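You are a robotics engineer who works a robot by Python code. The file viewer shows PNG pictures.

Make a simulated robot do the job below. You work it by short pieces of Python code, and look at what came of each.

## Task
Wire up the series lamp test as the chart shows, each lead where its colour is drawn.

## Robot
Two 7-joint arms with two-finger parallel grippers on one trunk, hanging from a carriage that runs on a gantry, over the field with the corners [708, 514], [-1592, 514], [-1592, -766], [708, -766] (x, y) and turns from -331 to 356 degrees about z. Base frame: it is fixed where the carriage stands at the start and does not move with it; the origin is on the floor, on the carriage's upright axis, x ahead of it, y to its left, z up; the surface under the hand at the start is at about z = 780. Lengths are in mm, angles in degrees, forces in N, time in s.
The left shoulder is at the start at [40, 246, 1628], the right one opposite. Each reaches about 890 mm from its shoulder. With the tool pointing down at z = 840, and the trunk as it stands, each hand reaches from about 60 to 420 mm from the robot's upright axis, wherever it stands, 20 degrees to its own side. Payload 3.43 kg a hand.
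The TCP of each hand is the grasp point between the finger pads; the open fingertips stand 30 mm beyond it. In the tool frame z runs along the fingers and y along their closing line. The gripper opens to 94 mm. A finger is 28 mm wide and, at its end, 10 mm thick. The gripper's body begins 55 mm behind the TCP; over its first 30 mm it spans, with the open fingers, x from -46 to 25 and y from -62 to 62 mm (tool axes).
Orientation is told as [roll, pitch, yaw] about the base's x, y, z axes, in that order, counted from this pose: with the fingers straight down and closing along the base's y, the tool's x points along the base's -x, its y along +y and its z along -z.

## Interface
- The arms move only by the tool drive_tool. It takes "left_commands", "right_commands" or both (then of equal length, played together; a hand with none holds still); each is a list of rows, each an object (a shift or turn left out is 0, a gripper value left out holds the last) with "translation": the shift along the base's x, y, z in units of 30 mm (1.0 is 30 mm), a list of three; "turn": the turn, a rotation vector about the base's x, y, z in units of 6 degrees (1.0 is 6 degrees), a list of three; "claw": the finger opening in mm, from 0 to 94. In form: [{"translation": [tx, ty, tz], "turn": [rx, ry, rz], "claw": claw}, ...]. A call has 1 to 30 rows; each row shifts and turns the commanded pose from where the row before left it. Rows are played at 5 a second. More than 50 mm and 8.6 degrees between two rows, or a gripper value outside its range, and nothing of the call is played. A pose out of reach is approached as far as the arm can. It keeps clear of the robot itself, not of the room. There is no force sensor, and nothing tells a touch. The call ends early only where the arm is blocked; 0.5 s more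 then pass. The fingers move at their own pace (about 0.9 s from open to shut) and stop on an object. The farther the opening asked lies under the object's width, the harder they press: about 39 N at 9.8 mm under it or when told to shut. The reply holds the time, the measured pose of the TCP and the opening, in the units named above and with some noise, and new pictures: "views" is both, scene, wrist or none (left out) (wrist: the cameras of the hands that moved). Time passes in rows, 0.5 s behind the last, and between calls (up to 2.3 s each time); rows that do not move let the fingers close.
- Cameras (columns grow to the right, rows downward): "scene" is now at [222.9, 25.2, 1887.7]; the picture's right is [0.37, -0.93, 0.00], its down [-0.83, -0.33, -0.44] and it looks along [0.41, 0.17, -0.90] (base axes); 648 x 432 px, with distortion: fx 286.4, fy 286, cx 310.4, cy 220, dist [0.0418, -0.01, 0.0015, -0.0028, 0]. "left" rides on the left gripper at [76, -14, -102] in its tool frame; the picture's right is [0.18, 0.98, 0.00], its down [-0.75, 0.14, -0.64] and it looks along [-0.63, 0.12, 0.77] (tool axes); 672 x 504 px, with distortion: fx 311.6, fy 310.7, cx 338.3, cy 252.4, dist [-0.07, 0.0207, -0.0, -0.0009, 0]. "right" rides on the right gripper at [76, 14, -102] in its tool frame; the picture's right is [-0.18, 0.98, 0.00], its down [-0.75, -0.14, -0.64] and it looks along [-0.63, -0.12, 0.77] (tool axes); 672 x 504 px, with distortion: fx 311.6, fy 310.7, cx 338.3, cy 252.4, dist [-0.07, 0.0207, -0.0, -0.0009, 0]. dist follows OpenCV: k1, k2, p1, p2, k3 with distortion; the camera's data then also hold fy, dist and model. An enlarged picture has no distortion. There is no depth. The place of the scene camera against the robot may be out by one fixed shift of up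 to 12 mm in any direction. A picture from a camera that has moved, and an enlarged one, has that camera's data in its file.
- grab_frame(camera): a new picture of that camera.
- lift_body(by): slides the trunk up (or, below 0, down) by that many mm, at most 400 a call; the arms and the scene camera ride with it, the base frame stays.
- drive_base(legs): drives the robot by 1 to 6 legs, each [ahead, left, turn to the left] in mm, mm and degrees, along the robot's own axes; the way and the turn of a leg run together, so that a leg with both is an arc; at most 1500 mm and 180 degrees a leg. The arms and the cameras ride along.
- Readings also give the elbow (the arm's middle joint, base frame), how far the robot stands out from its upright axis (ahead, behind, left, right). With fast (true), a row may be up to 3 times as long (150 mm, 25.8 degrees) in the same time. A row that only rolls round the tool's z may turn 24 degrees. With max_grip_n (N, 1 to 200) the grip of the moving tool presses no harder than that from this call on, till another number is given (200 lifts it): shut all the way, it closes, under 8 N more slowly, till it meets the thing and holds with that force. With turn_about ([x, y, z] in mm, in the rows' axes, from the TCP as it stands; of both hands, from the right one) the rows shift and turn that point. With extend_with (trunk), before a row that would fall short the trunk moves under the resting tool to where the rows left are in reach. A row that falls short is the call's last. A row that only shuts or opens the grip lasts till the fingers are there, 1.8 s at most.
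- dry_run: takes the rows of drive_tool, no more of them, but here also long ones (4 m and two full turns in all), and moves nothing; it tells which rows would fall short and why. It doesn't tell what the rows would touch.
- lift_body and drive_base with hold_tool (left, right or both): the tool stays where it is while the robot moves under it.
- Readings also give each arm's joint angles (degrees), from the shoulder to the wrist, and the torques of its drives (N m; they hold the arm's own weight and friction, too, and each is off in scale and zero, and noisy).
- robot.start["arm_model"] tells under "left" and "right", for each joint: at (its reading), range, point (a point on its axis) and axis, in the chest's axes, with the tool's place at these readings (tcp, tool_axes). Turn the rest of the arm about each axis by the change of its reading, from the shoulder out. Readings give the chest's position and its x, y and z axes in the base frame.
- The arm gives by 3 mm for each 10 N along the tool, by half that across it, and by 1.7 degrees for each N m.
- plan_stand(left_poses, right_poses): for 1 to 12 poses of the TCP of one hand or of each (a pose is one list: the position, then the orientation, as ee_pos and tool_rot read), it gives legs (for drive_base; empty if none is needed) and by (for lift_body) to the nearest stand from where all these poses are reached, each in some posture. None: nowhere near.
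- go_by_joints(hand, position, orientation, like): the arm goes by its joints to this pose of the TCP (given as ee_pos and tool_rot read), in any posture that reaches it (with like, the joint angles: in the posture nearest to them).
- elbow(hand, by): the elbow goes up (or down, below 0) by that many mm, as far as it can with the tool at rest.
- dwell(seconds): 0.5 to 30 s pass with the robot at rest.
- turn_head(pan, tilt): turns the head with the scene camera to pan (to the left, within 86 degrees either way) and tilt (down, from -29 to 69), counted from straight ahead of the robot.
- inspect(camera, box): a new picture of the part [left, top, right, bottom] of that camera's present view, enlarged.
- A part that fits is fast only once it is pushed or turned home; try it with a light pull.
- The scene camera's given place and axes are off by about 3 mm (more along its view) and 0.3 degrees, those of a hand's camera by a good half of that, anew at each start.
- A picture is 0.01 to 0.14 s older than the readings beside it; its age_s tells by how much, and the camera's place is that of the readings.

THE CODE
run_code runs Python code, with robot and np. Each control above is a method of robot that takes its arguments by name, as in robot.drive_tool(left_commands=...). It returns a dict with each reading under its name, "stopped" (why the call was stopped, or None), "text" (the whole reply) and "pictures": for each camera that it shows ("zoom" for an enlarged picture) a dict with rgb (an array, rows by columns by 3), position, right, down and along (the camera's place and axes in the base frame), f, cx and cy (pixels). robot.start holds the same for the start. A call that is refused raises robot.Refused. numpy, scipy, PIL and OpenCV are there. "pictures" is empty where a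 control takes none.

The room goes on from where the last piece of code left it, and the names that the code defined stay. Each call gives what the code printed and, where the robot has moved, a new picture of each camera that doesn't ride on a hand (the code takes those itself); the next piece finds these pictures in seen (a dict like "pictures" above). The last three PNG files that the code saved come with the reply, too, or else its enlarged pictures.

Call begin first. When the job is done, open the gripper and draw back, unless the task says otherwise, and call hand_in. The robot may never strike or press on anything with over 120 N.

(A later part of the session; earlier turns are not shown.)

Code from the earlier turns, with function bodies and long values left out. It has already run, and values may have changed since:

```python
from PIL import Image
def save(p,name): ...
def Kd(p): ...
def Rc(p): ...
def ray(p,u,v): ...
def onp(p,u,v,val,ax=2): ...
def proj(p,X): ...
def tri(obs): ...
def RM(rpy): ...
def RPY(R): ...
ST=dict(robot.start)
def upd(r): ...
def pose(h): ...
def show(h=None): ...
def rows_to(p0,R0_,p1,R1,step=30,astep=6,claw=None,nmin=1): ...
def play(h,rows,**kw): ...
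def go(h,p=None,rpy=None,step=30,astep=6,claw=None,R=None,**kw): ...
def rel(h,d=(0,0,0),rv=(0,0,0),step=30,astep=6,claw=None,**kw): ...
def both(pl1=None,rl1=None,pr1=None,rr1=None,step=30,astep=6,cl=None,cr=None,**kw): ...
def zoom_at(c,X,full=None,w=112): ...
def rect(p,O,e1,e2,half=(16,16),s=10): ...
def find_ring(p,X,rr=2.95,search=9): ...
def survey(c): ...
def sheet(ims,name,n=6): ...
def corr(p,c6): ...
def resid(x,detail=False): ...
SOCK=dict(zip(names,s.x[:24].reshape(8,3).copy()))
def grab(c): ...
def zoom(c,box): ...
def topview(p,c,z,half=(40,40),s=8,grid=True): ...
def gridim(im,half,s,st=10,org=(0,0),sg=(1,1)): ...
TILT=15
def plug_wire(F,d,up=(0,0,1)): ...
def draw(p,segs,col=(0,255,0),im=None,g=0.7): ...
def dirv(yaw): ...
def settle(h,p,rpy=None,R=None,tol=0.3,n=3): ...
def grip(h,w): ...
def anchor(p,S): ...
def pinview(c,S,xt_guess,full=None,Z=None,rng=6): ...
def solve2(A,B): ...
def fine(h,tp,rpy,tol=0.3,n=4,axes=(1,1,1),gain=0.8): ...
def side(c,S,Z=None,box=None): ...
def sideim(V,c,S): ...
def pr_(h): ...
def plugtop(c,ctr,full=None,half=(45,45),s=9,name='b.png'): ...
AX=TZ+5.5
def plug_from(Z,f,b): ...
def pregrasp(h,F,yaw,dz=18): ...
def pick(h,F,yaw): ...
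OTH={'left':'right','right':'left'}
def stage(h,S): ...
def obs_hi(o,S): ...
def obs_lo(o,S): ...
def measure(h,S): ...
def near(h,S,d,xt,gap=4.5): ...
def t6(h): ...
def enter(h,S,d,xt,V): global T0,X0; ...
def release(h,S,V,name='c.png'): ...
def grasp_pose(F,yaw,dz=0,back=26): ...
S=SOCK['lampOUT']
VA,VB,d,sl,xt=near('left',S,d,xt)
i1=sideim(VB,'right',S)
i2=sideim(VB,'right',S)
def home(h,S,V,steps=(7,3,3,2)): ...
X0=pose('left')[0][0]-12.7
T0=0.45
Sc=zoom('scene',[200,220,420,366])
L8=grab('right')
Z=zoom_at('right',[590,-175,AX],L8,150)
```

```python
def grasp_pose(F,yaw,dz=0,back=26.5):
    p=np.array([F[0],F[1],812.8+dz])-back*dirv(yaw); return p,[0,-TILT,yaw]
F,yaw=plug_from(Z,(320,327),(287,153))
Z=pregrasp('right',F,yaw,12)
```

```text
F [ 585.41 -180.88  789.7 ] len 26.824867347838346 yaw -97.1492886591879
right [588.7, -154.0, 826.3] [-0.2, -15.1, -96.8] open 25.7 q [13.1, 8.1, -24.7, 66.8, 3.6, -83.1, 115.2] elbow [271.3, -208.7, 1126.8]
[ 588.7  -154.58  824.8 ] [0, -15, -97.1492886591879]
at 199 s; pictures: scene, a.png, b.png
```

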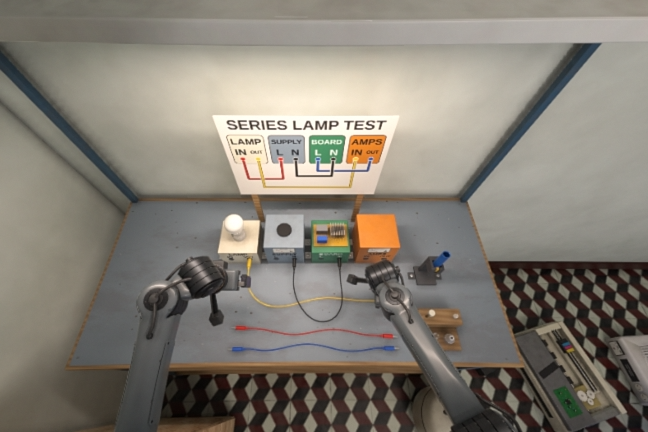

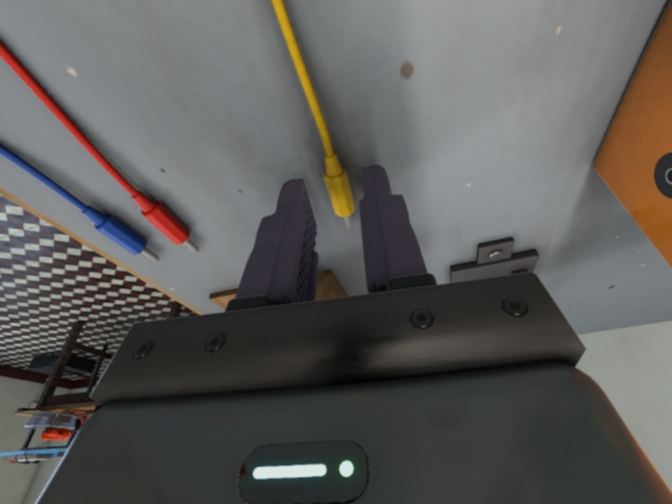

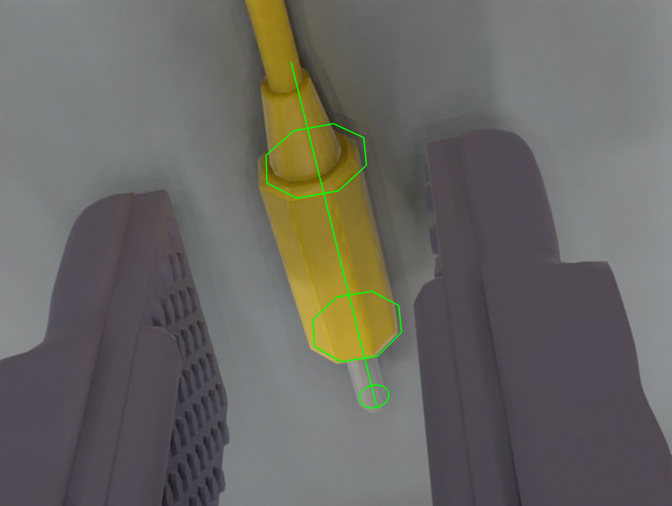

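```python
F,yaw=plug_from(Z,(355,361),(311,200))
pick('right',F,yaw)
import shutil; shutil.copy('b.png','c.png')
if 8.5<ST['right_opening']<12:
    S=SOCK['ampIN']
    go('right',[605,-120,865],[0,-15,-50],step=15,astep=5)
    stage('right',S)
    go('left',[600,200,980],[0,-18,-30])
    VA,VB,d,sl,xt=measure('right',S)
```

```text
F [ 584.83 -181.18  789.7 ] len 26.694977501710184 yaw -96.5863322089938
[589.1, -156.6, 813.2] [-0.2, -15.3, -96.9] [12.06, -1.03, 1.79, 10.01, 0.12, 0.69, 0.14] 25.6 [125.4, 72.2, 1447.0]
[ 587.87 -154.86  812.8 ]
[588.6, -155.2, 812.8] [-0.2, -15.2, -96.9] [12.69, 0.42, 1.67, 9.26, 0.44, 1.05, 0.28] 9.9 [125.2, 72.4, 1447.0]
[588.4, -155.1, 851.2] [0.0, -15.1, -96.8] [12.75, 0.89, 1.75, 9.82, 0.4, 0.18, 0.16] 9.9 [125.4, 72.5, 1447.0]
right [659.7, -113.1, 848.4] [0.1, -14.9, -0.2] open 10.0 q [23.8, 17.9, -35.7, 64.9, -37.1, -56.0, 67.0] elbow [318.2, -260.9, 1156.7]
view left ring 0.89 shift [ 0.  -2.4 -1.9] e2 [ 0.    0.67 -0.74]: tip x -18.3 off -1.50 slope 0.0 deg
left [633.4, 62.1, 983.3] [0.0, -18.0, -66.0] open 94.1 q [24.2, -7.9, -12.5, 72.1, -72.1, -77.3, 21.3] elbow [329.8, 268.0, 1155.0]
right [659.8, -112.8, 848.3] [0.1, -14.9, -0.2] open 9.9 q [23.8, 17.9, -35.7, 65.0, -37.1, -56.0, 67.0] elbow [320.1, -259.6, 1155.8]
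view left ring 0.92 shift [ 0.  -1.2  0.9] e2 [ 0.    0.28 -0.96]: tip x -19.0 off -0.21 slope 0.0 deg
left [629.4, 35.5, 876.1] [-0.1, -44.8, -64.9] open 94.1 q [15.8, 1.4, -23.6, 62.1, -40.6, -29.9, -4.4] elbow [283.4, 317.4, 1129.0]
right [659.9, -112.9, 848.4] [0.1, -14.9, -0.2] open 9.9 q [23.8, 17.9, -35.7, 65.0, -37.1, -56.0, 67.0] elbow [320.1, -259.6, 1155.8]
offset y,z [-2.91 -0.63] slopes [-0. -0.] tip x -17.389550159560486 [0.01 0.01]
at 214 s; pictures: scene, c.png, a.png, b.png
```

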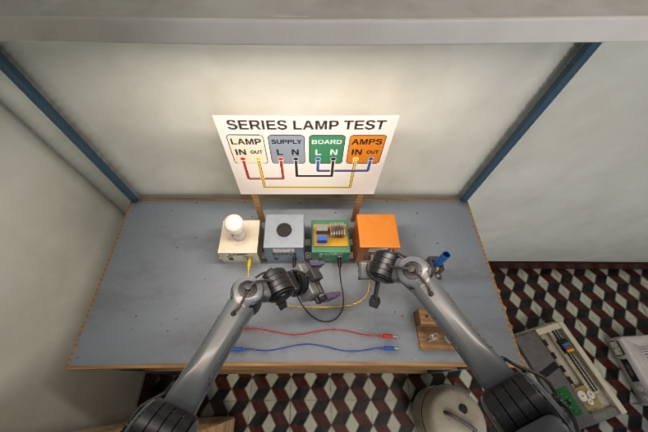

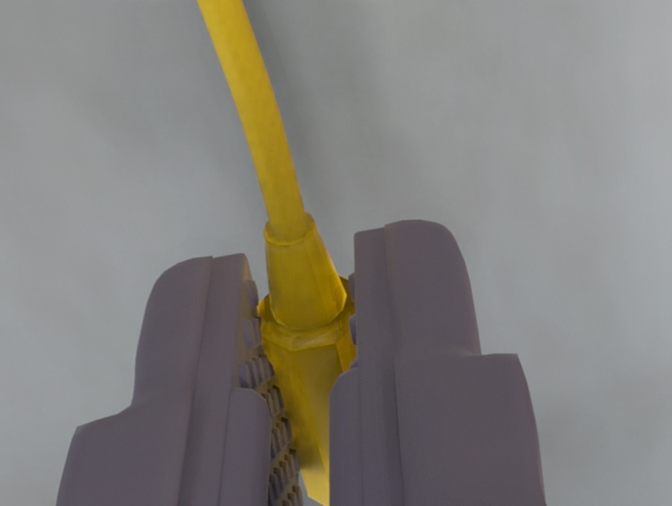

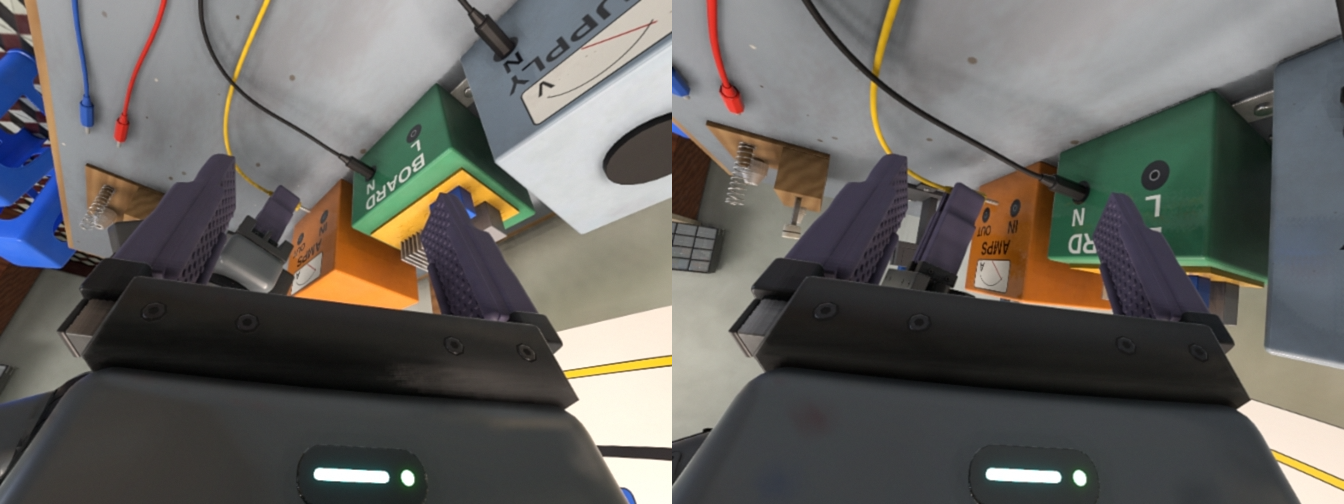

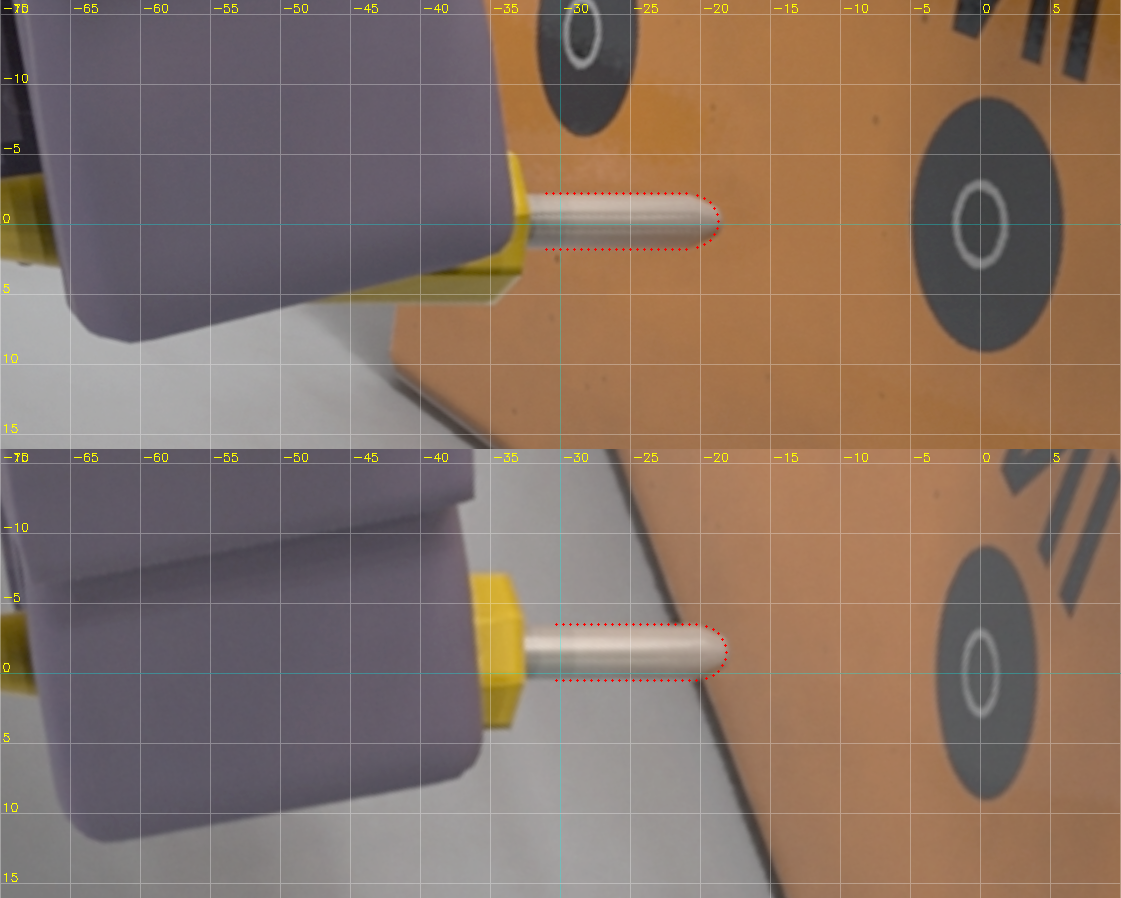

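```python
VA,VB,d,sl,xt=near('right',S,d,xt)
```

```text
[672.6, -106.4, 847.4] [0.1, -14.9, -0.2] [15.8, 1.36, 4.23, 9.13, 0.43, 0.5, 0.16] 9.9 [125.0, 72.0, 1447.8]
view left ring 0.90 shift [ 0.  -1.2  0.9] e2 [ 0.    0.28 -0.96]: tip x -4.4 off 0.38 slope 0.4 deg
view left ring 0.87 shift [ 0.  -0.2 -0.3] e2 [ 0.    0.68 -0.74]: tip x -4.3 off 0.73 slope -0.3 deg
offset y,z [ 0.96 -0.11] slopes [-1.36 -0.84] tip x -4.64272290927488 [0.17 0.17]
at 218 s; pictures: scene, b.png
```

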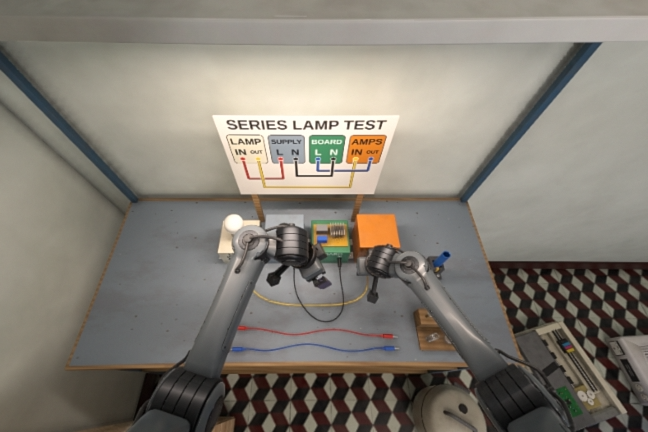

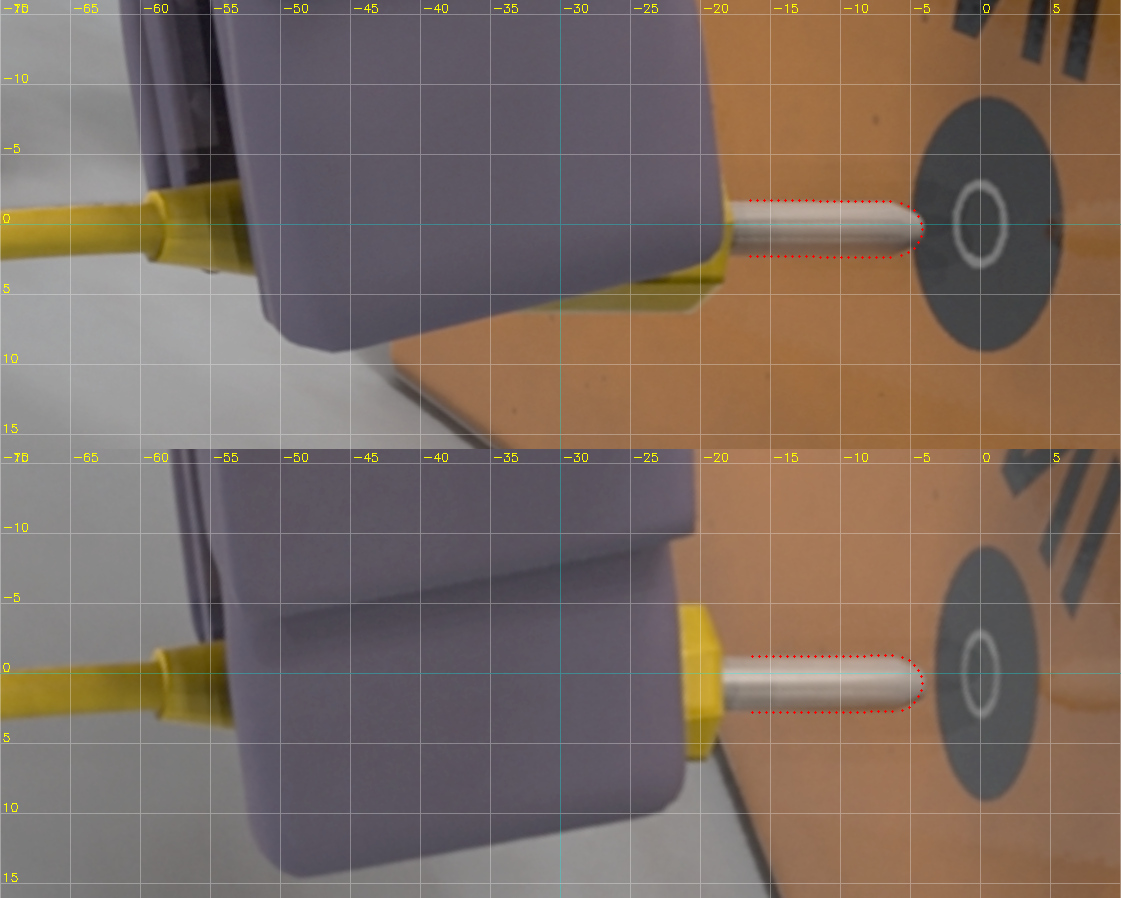

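```python
enter('right',S,d,xt,VB)
save(grab('left'),'a.png')
```

```text
[676.4, -109.1, 848.9] [0.1, -14.9, -0.2] [16.36, 1.01, 4.94, 9.62, 0.27, 0.38, 0.18] 9.9 [125.0, 72.0, 1447.8]
[680.8, -107.4, 849.2] [0.1, -14.9, -0.2] [16.52, 1.21, 4.33, 8.81, 0.58, 0.58, 0.12] 9.9 [124.9, 72.0, 1447.9]
   depth 2.7  dT 0.13
[685.6, -108.1, 848.3] [0.1, -14.9, -0.1] [17.42, 1.05, 4.7, 9.0, 0.58, 0.49, 0.19] 9.9 [124.9, 72.0, 1447.9]
   depth 7.5  dT 0.04
at 222 s; pictures: scene, b.png, a.png
```

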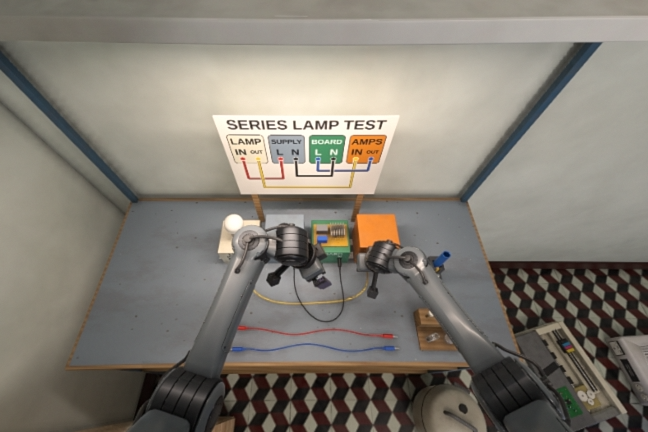

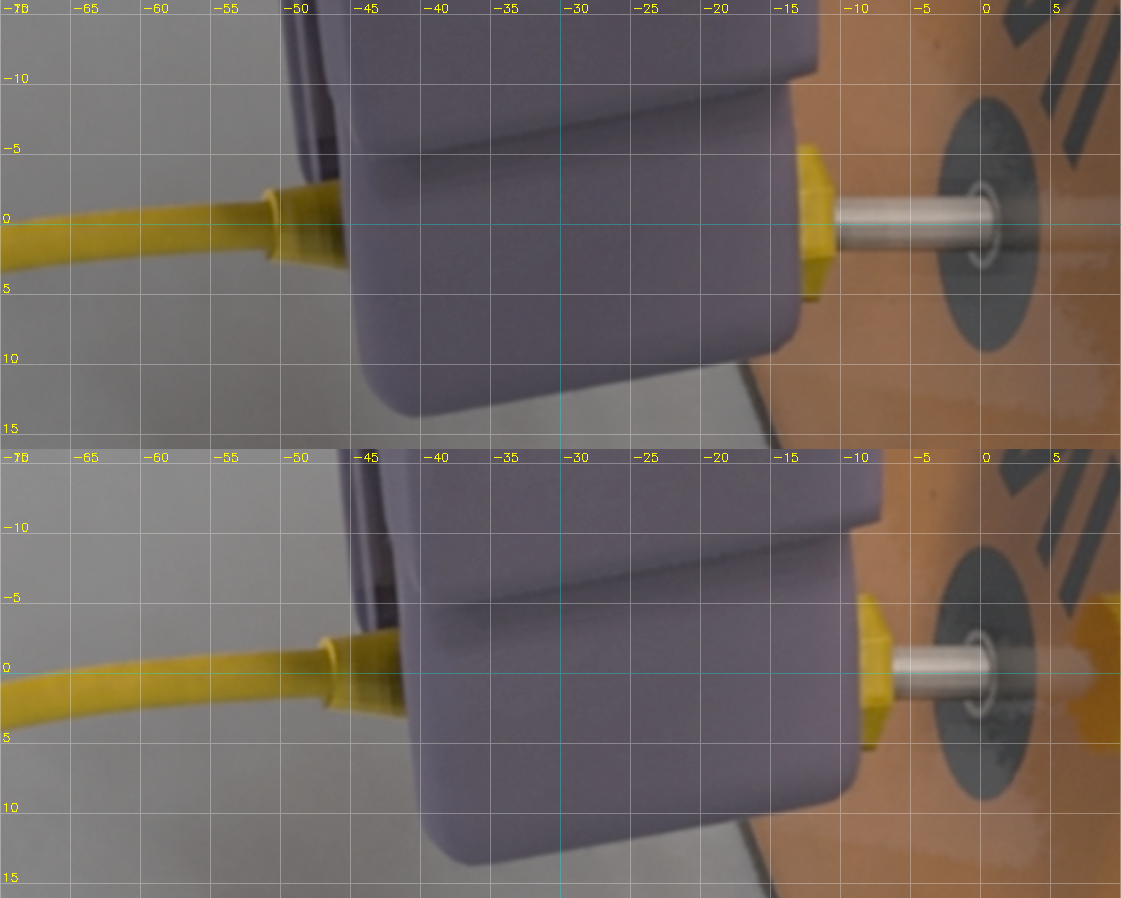

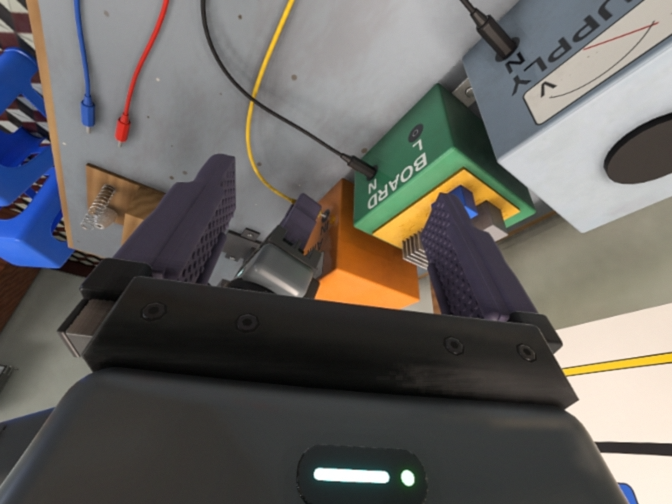

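```python
home('right',S,VB)
release('right',S,VB)
```

```text
depth 11.3  dT 0.61
   depth 15.6  dT 0.39
   depth 15.1  dT 0.84
   depth 15.2  dT 1.17
[693.3, -108.6, 848.8] [0.0, -14.3, 0.1] [21.3, 1.87, 6.2, 8.97, 2.86, 1.62, 0.26] 10.0 [122.5, 72.7, 1446.8]
   back: depth 15.2  dT 0.65
   back: depth 15.1  dT 0.27
   back: depth 15.0  dT 0.12
   back: depth 16.1  dT -0.11
   back: depth 16.0  dT -0.38
   again: depth 16.4  dT 0.69
   rest: depth 16.3  dT 0.34
[694.4, -107.8, 849.7] [0.1, -14.8, 0.0] [17.76, 1.38, 3.84, 9.07, 0.91, 0.79, 0.23] 9.9 [125.1, 72.7, 1448.4]
at 234 s; pictures: scene, b.png, c.png
```

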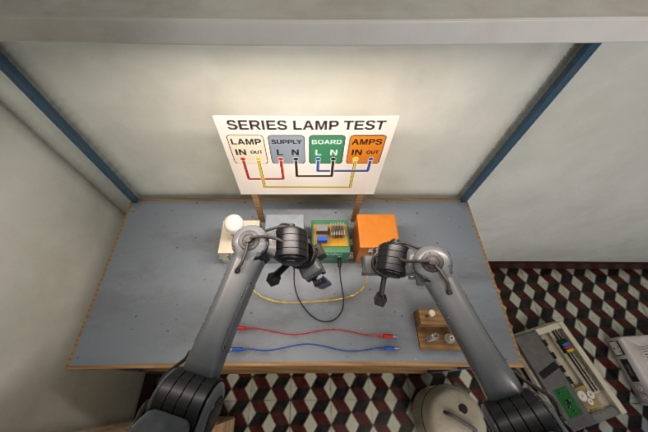

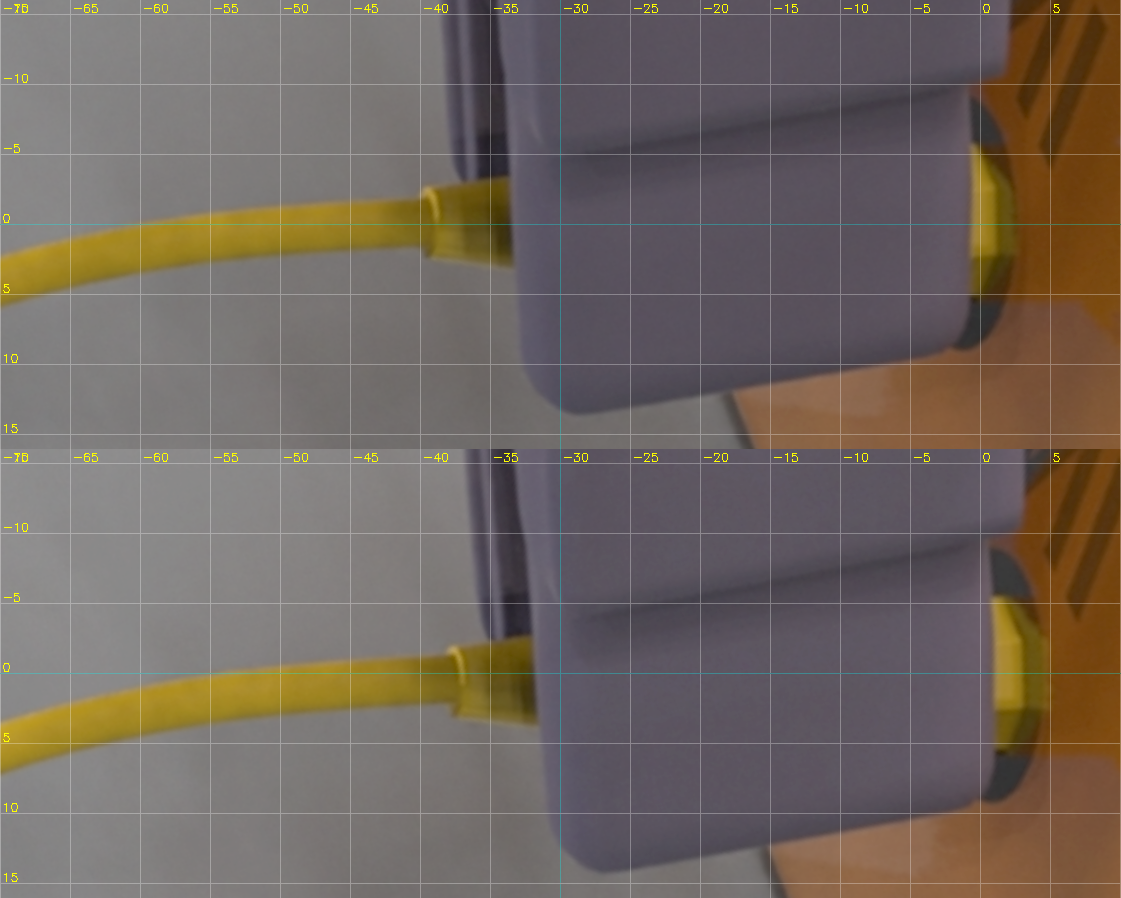

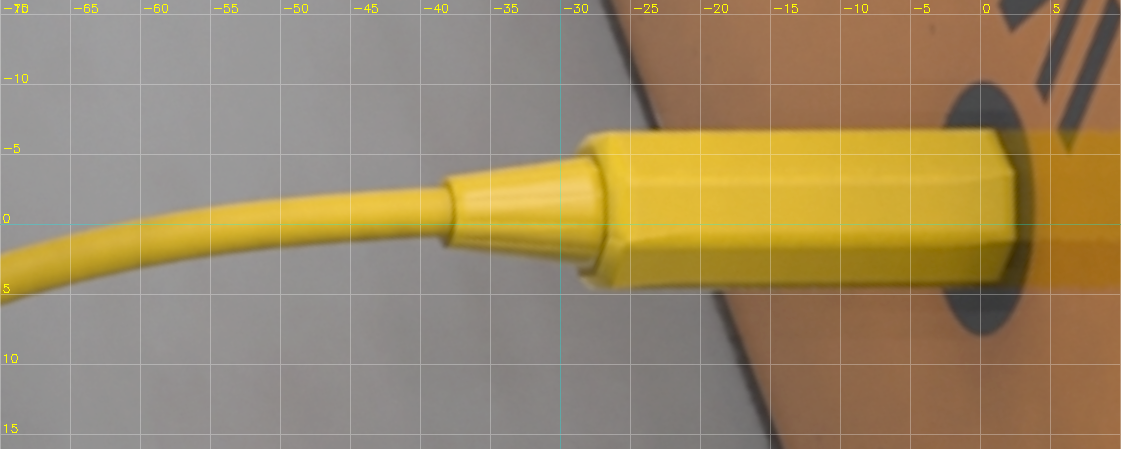

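```python
go('right',[600,-130,950],[0,-15,0],claw=94)
go('left',[580,250,950],[0,-15,0]); show()
Sc=zoom('scene',[200,220,420,366]); save(Sc,'c.png')
pl,Rl=pose('left')
print(robot.dry_run(left_commands=rows_to(pl,Rl,[510,280,875],RM([0,-15,88]),step=100,astep=10))['text'])
go('left',[510,280,875],[0,-15,88],claw=28); show('left')
L8=grab('left'); save(L8,'a.png')
Z=zoom_at('left',[510,290,AX],L8,150); Image.fromarray(draw(Z,[])).save('b.png')
```

```text
left [578.8, 250.3, 949.0] [-0.7, -14.7, -0.1] open 94.1 q [1.6, 5.7, -6.3, 99.4, -48.1, -83.5, 55.4] elbow [205.6, 348.7, 1112.0]
right [599.7, -132.4, 950.6] [-0.3, -14.9, 0.0] open 93.9 q [11.6, 15.3, -12.0, 91.8, -72.4, -75.2, 85.1] elbow [260.4, -255.4, 1131.3]
every row is in reach
left [510.3, 280.6, 875.0] [0.0, -15.4, 88.1] open 28.3 q [0.0, 15.8, -30.1, 93.2, 5.0, -92.7, 113.3] elbow [192.5, 395.1, 1118.1]
at 241 s; pictures: scene, c.png, a.png, b.png
```

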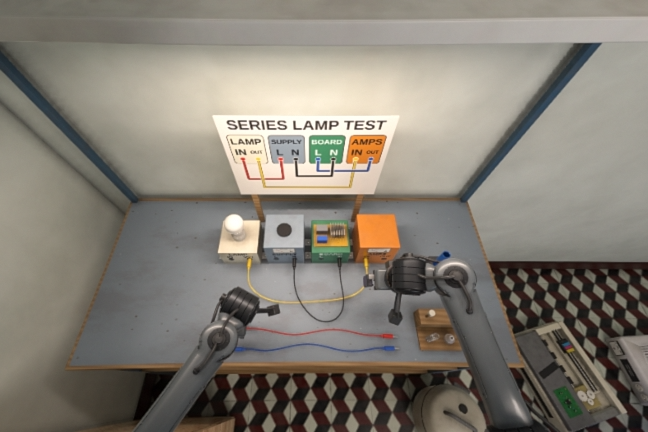

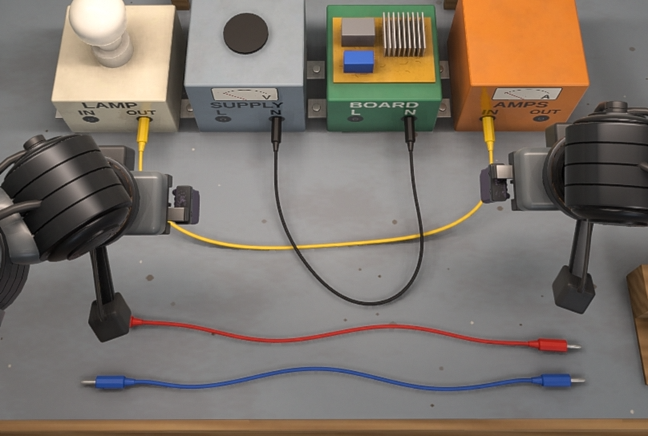

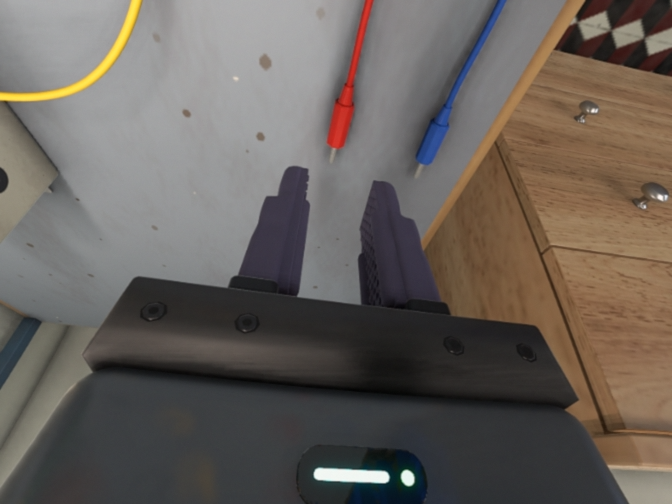

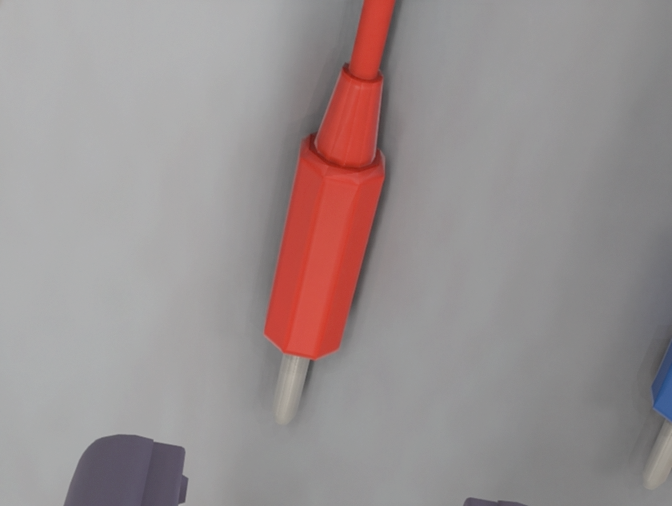

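```python
F,yaw=plug_from(Z,(299,356),(341,182))
Z=pregrasp('left',F,yaw,12)
```

```text
F [513.29 302.7  789.7 ] len 27.07318834720999 yaw 86.73829138117345
left [512.2, 274.6, 826.2] [0.4, -15.0, 86.7] open 26.6 q [1.7, 13.7, -31.6, 83.2, 5.3, -84.8, 112.7] elbow [202.1, 382.7, 1112.5]
[511.78 276.24 824.8 ] [0, -15, 86.73829138117345]
at 243 s; pictures: scene, a.png, b.png
```

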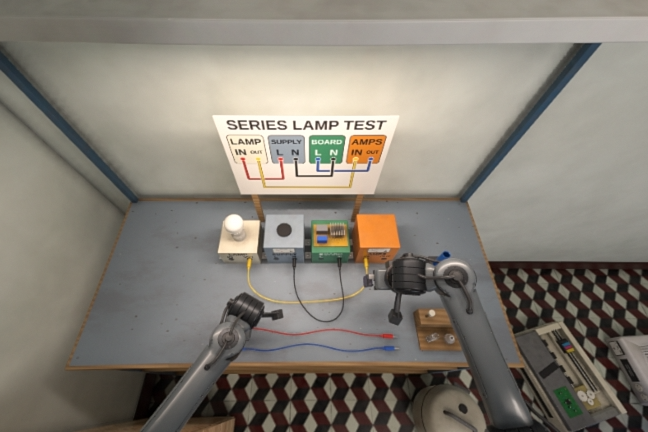

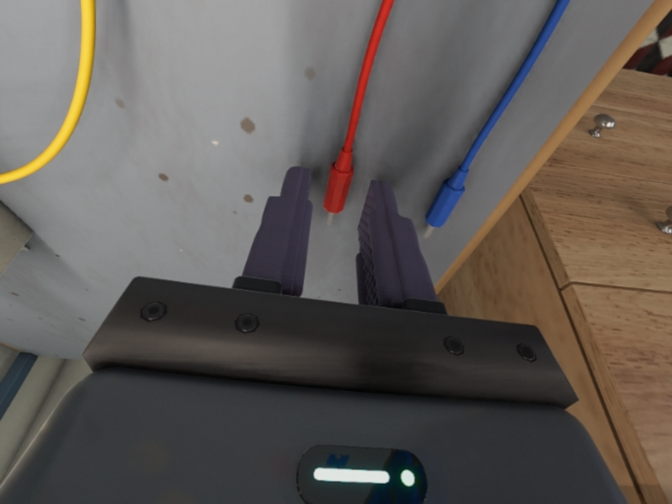

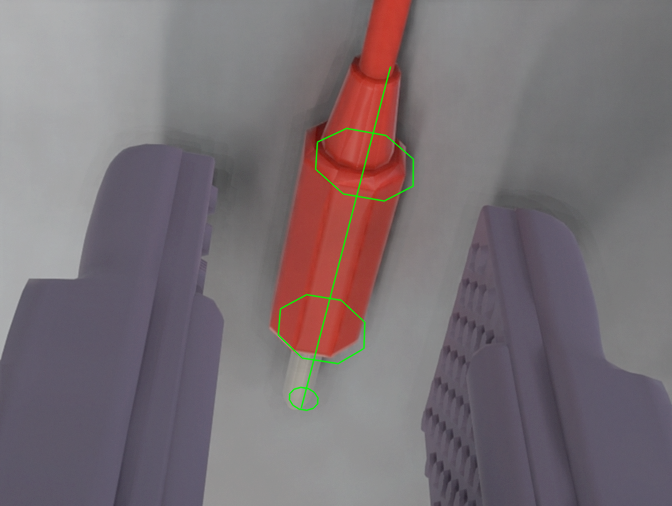

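```python
F,yaw=plug_from(Z,(309,354),(352,192))
pick('left',F-0.7*dirv(yaw),yaw)
if 8.5<ST['left_opening']<12:
    go('left',[505,440,852],[0,-15,88],step=15); show('left')
    save(zoom('scene',[170,220,400,373]),'c.png')
```

```text
F [514.75 301.76 789.7 ] len 26.57230966202718 yaw 86.40323442408595
[513.0, 274.5, 812.4] [-0.3, -14.5, 86.3] [8.84, 0.24, 2.9, 8.3, 0.17, 0.1, -0.22] 26.6 [125.2, 72.7, 1448.4]
[513.04 274.62 812.8 ]
[513.0, 274.5, 812.4] [-0.3, -14.5, 86.3] [9.82, 0.42, 2.22, 8.31, 0.26, 0.19, -0.23] 9.9 [125.2, 72.7, 1448.4]
[512.9, 276.2, 851.6] [-0.3, -14.5, 86.3] [9.4, 0.54, 3.27, 9.01, 0.21, 0.06, -0.28] 9.9 [125.2, 72.7, 1448.4]
left [504.8, 439.5, 853.0] [0.0, -15.2, 88.3] open 9.9 q [-7.7, 16.5, -4.3, 90.4, -4.3, -82.5, 99.1] elbow [150.9, 414.9, 1121.8]
at 249 s; pictures: scene, b.png, c.png
```

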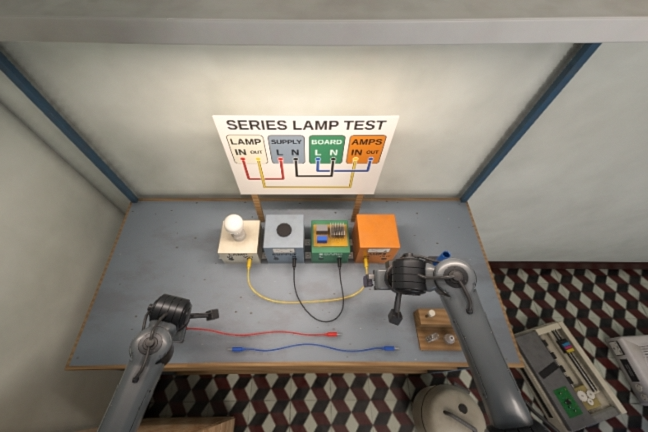

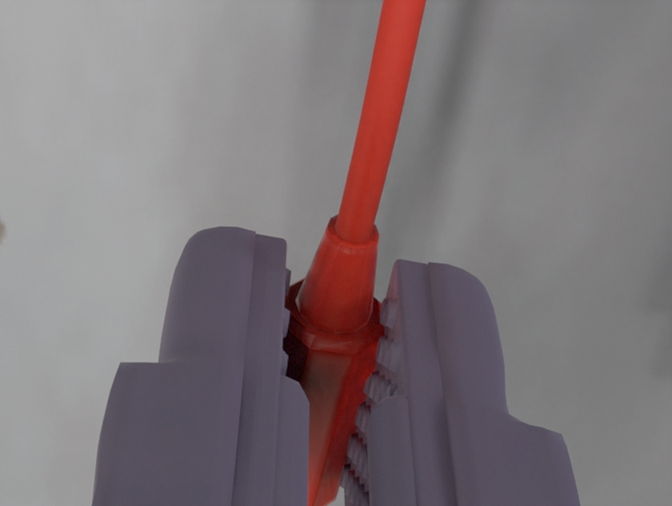

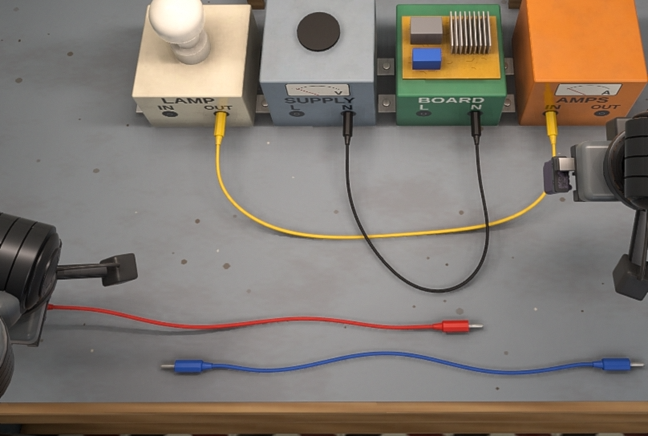

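```python
S=SOCK['lampIN']
go('left',[560,395,865],[0,-15,45],step=15,astep=5)
stage('left',S)
go('right',[600,20,980],[0,-18,30])
VA,VB,d,sl,xt=measure('left',S)
```

```text
left [658.7, 334.9, 849.0] [-0.1, -14.9, 0.1] open 9.9 q [18.1, 20.1, -21.5, 66.5, -37.5, -56.1, 54.3] elbow [293.6, 422.3, 1146.9]
view right ring 0.67 shift [ 0.  -3.3  4.1] e2 [ 0.   -0.67 -0.74]: tip x -19.1 off -0.21 slope -0.0 deg
left [658.5, 334.9, 848.9] [-0.1, -14.9, 0.1] open 9.9 q [18.1, 20.1, -21.5, 66.4, -37.4, -56.0, 54.2] elbow [293.6, 422.3, 1146.9]
right [632.9, 164.4, 985.9] [-0.1, -17.9, 66.2] open 93.9 q [39.1, -4.3, -41.6, 60.8, -67.5, -57.4, 42.0] elbow [397.7, -127.3, 1198.9]
view right ring 0.79 shift [ 0.  -1.5 -0.2] e2 [ 0.   -0.28 -0.96]: tip x -18.9 off -0.52 slope -0.1 deg
left [659.0, 334.9, 848.6] [-0.1, -14.9, 0.1] open 9.8 q [18.2, 20.0, -21.6, 66.2, -37.4, -56.0, 54.2] elbow [293.7, 425.7, 1154.2]
right [629.8, 190.7, 874.5] [0.3, -44.6, 64.9] open 93.9 q [28.1, 0.9, -50.9, 53.1, -29.9, -19.3, 14.8] elbow [343.1, -156.1, 1155.6]
offset y,z [-0.39  0.65] slopes [-0.24  0.22] tip x -19.28959321860509 [0.08 0.08]
at 260 s; pictures: scene, a.png, b.png
```

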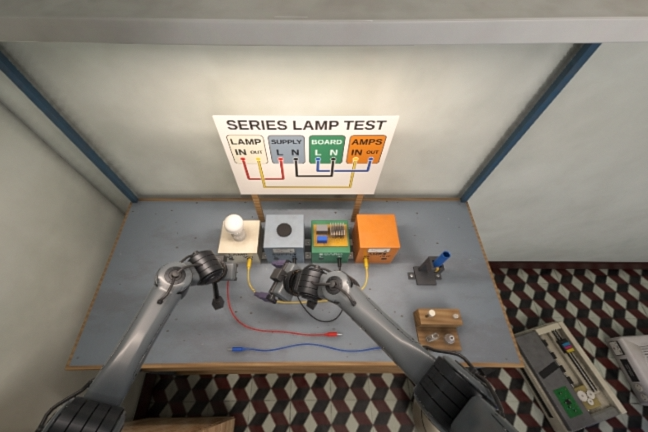

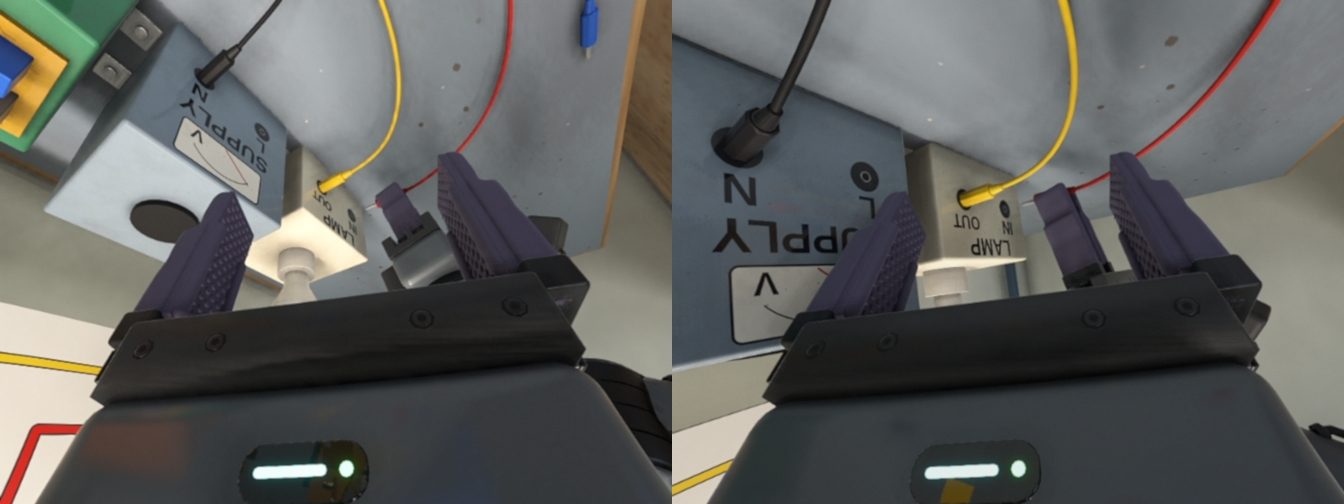

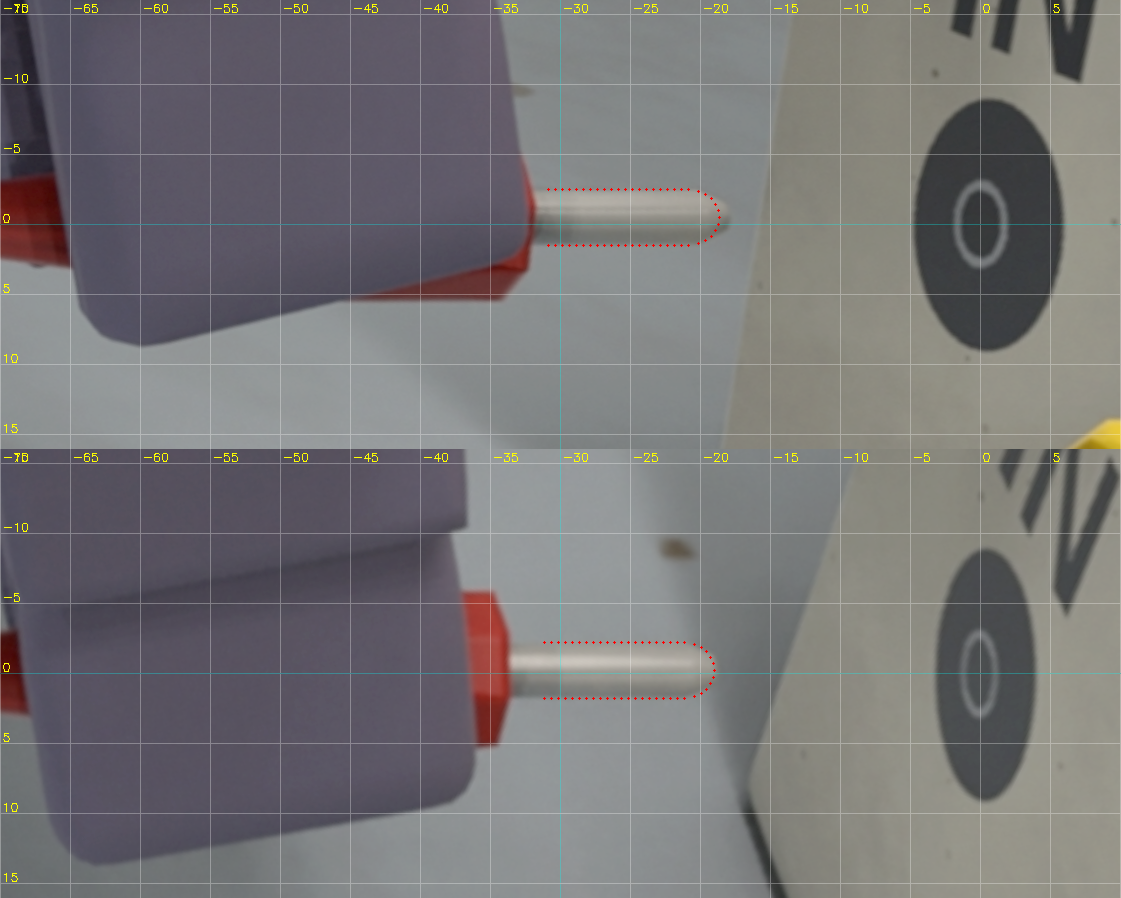

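```python
VA,VB,d,sl,xt=near('left',S,d,xt); shutil.copy('b.png','a.png')
if np.abs(d).max()<1.5 and -7<xt<-2: enter('left',S,d,xt,VB)
```

```text
[673.6, 333.7, 846.8] [-0.1, -14.9, 0.1] [15.76, 4.34, 4.45, 8.05, 0.23, 0.38, -0.22] 9.8 [125.2, 72.7, 1448.5]
view right ring 0.69 shift [ 0.  -1.6 -0.2] e2 [ 0.   -0.28 -0.96]: tip x -3.6 off 0.52 slope 0.5 deg
view right ring 0.68 shift [ 0.  -6.2  2. ] e2 [ 0.   -0.67 -0.74]: tip x -4.0 off 0.36 slope 0.0 deg
offset y,z [ 0.1  -0.57] slopes [ 0.81 -0.74] tip x -3.756239467573778 [0.12 0.12]
[676.8, 335.4, 849.9] [-0.1, -14.9, 0.1] [16.25, 3.67, 4.72, 7.72, 0.27, 0.35, -0.23] 9.8 [125.2, 72.7, 1448.5]
[681.3, 336.2, 849.2] [-0.1, -14.8, 0.1] [17.34, 3.27, 4.57, 7.9, 0.38, 0.48, -0.26] 9.8 [125.1, 72.7, 1448.5]
   depth 3.5  dT 0.16
[684.0, 336.0, 848.9] [0.1, -14.6, 0.0] [20.3, 3.27, 5.68, 8.66, 0.73, 0.9, -0.23] 9.8 [124.6, 72.7, 1448.5]
   depth 6.2  dT 0.58
at 268 s; pictures: scene, a.png, b.png
```

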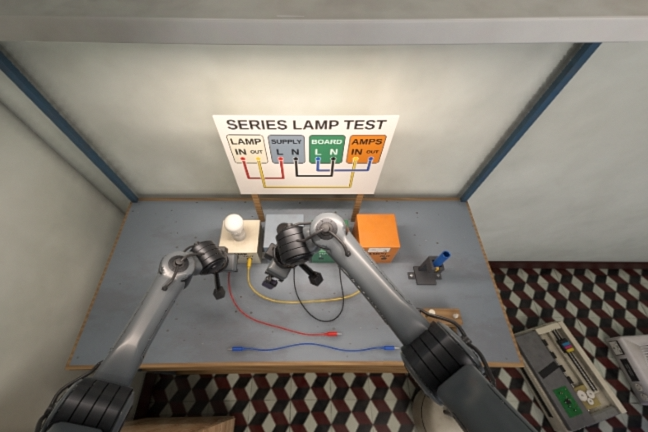

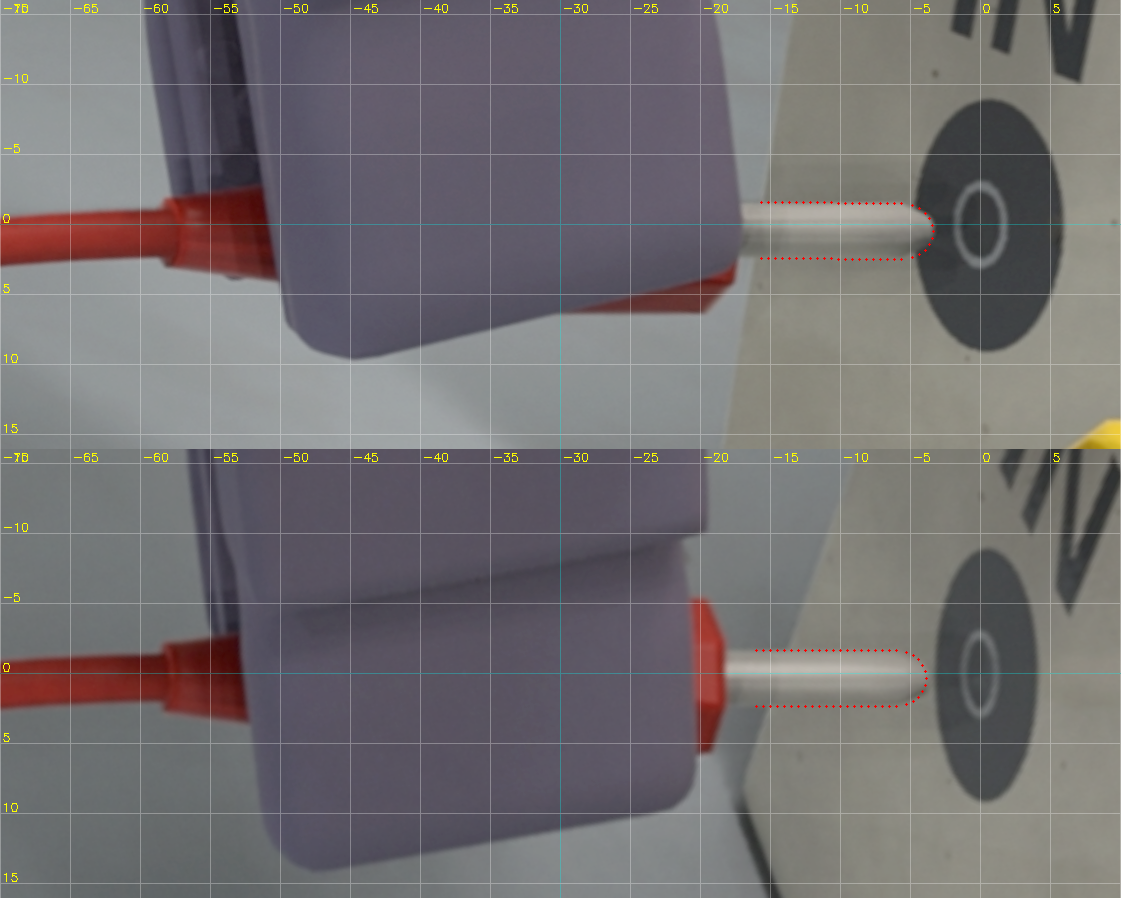

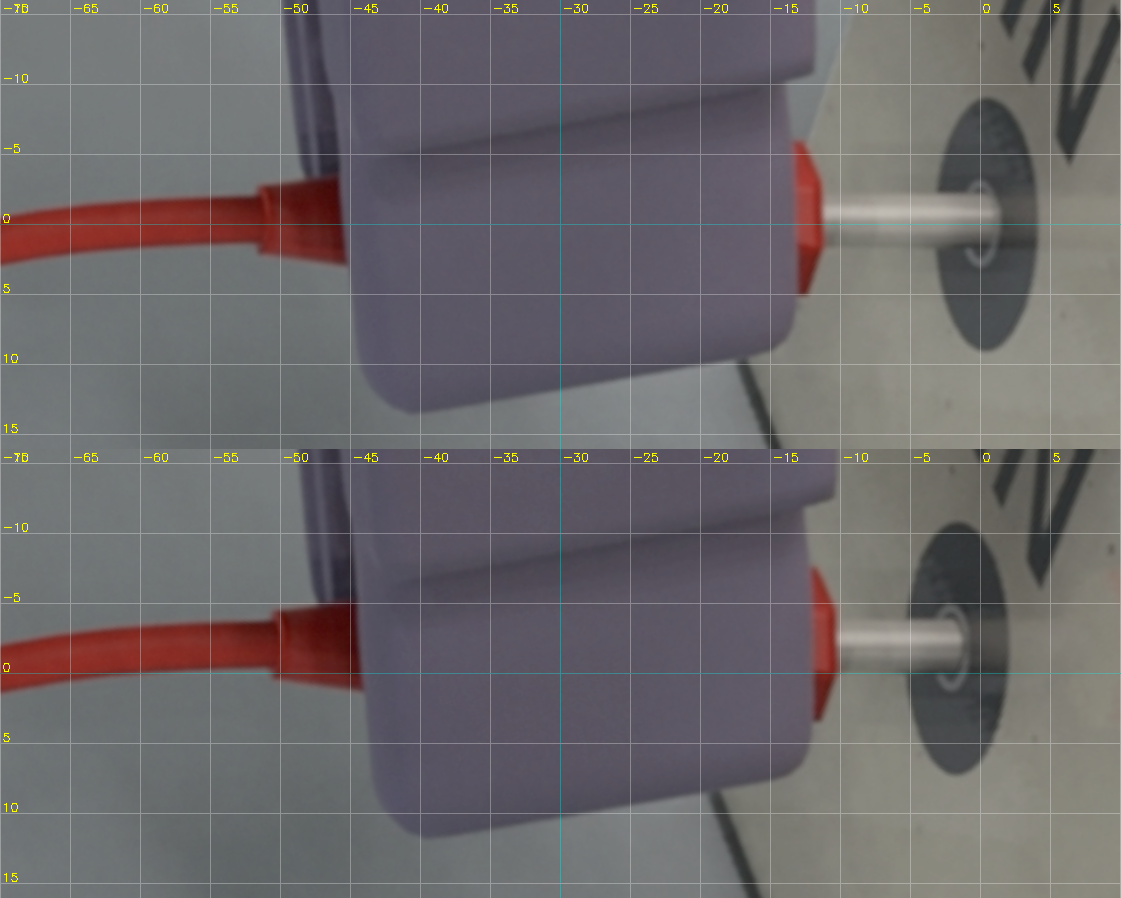

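```python
rel('left',[1,0,-0.5])
home('left',S,VB,(6,3,3,2))
```

```text
depth 10.3  dT 1.08
   depth 16.1  dT 1.05
   depth 16.9  dT 1.30
   depth 16.9  dT 1.77
[694.7, 335.8, 847.3] [0.2, -14.4, -0.1] [22.82, 2.54, 6.0, 9.14, 2.15, 2.09, -0.37] 9.8 [122.7, 72.3, 1447.5]
   back: depth 16.8  dT 1.11
   back: depth 16.8  dT 0.56
   back: depth 16.7  dT 0.26
   back: depth 16.6  dT -0.10
   back: depth 16.5  dT -0.42
   again: depth 16.9  dT 1.35
   rest: depth 16.7  dT 0.21
[694.5, 335.8, 847.1] [-0.1, -14.8, 0.0] [16.71, 3.98, 4.45, 8.04, 0.36, 0.53, -0.2] 9.8 [124.0, 72.1, 1448.1]
at 276 s; pictures: scene, b.png
```

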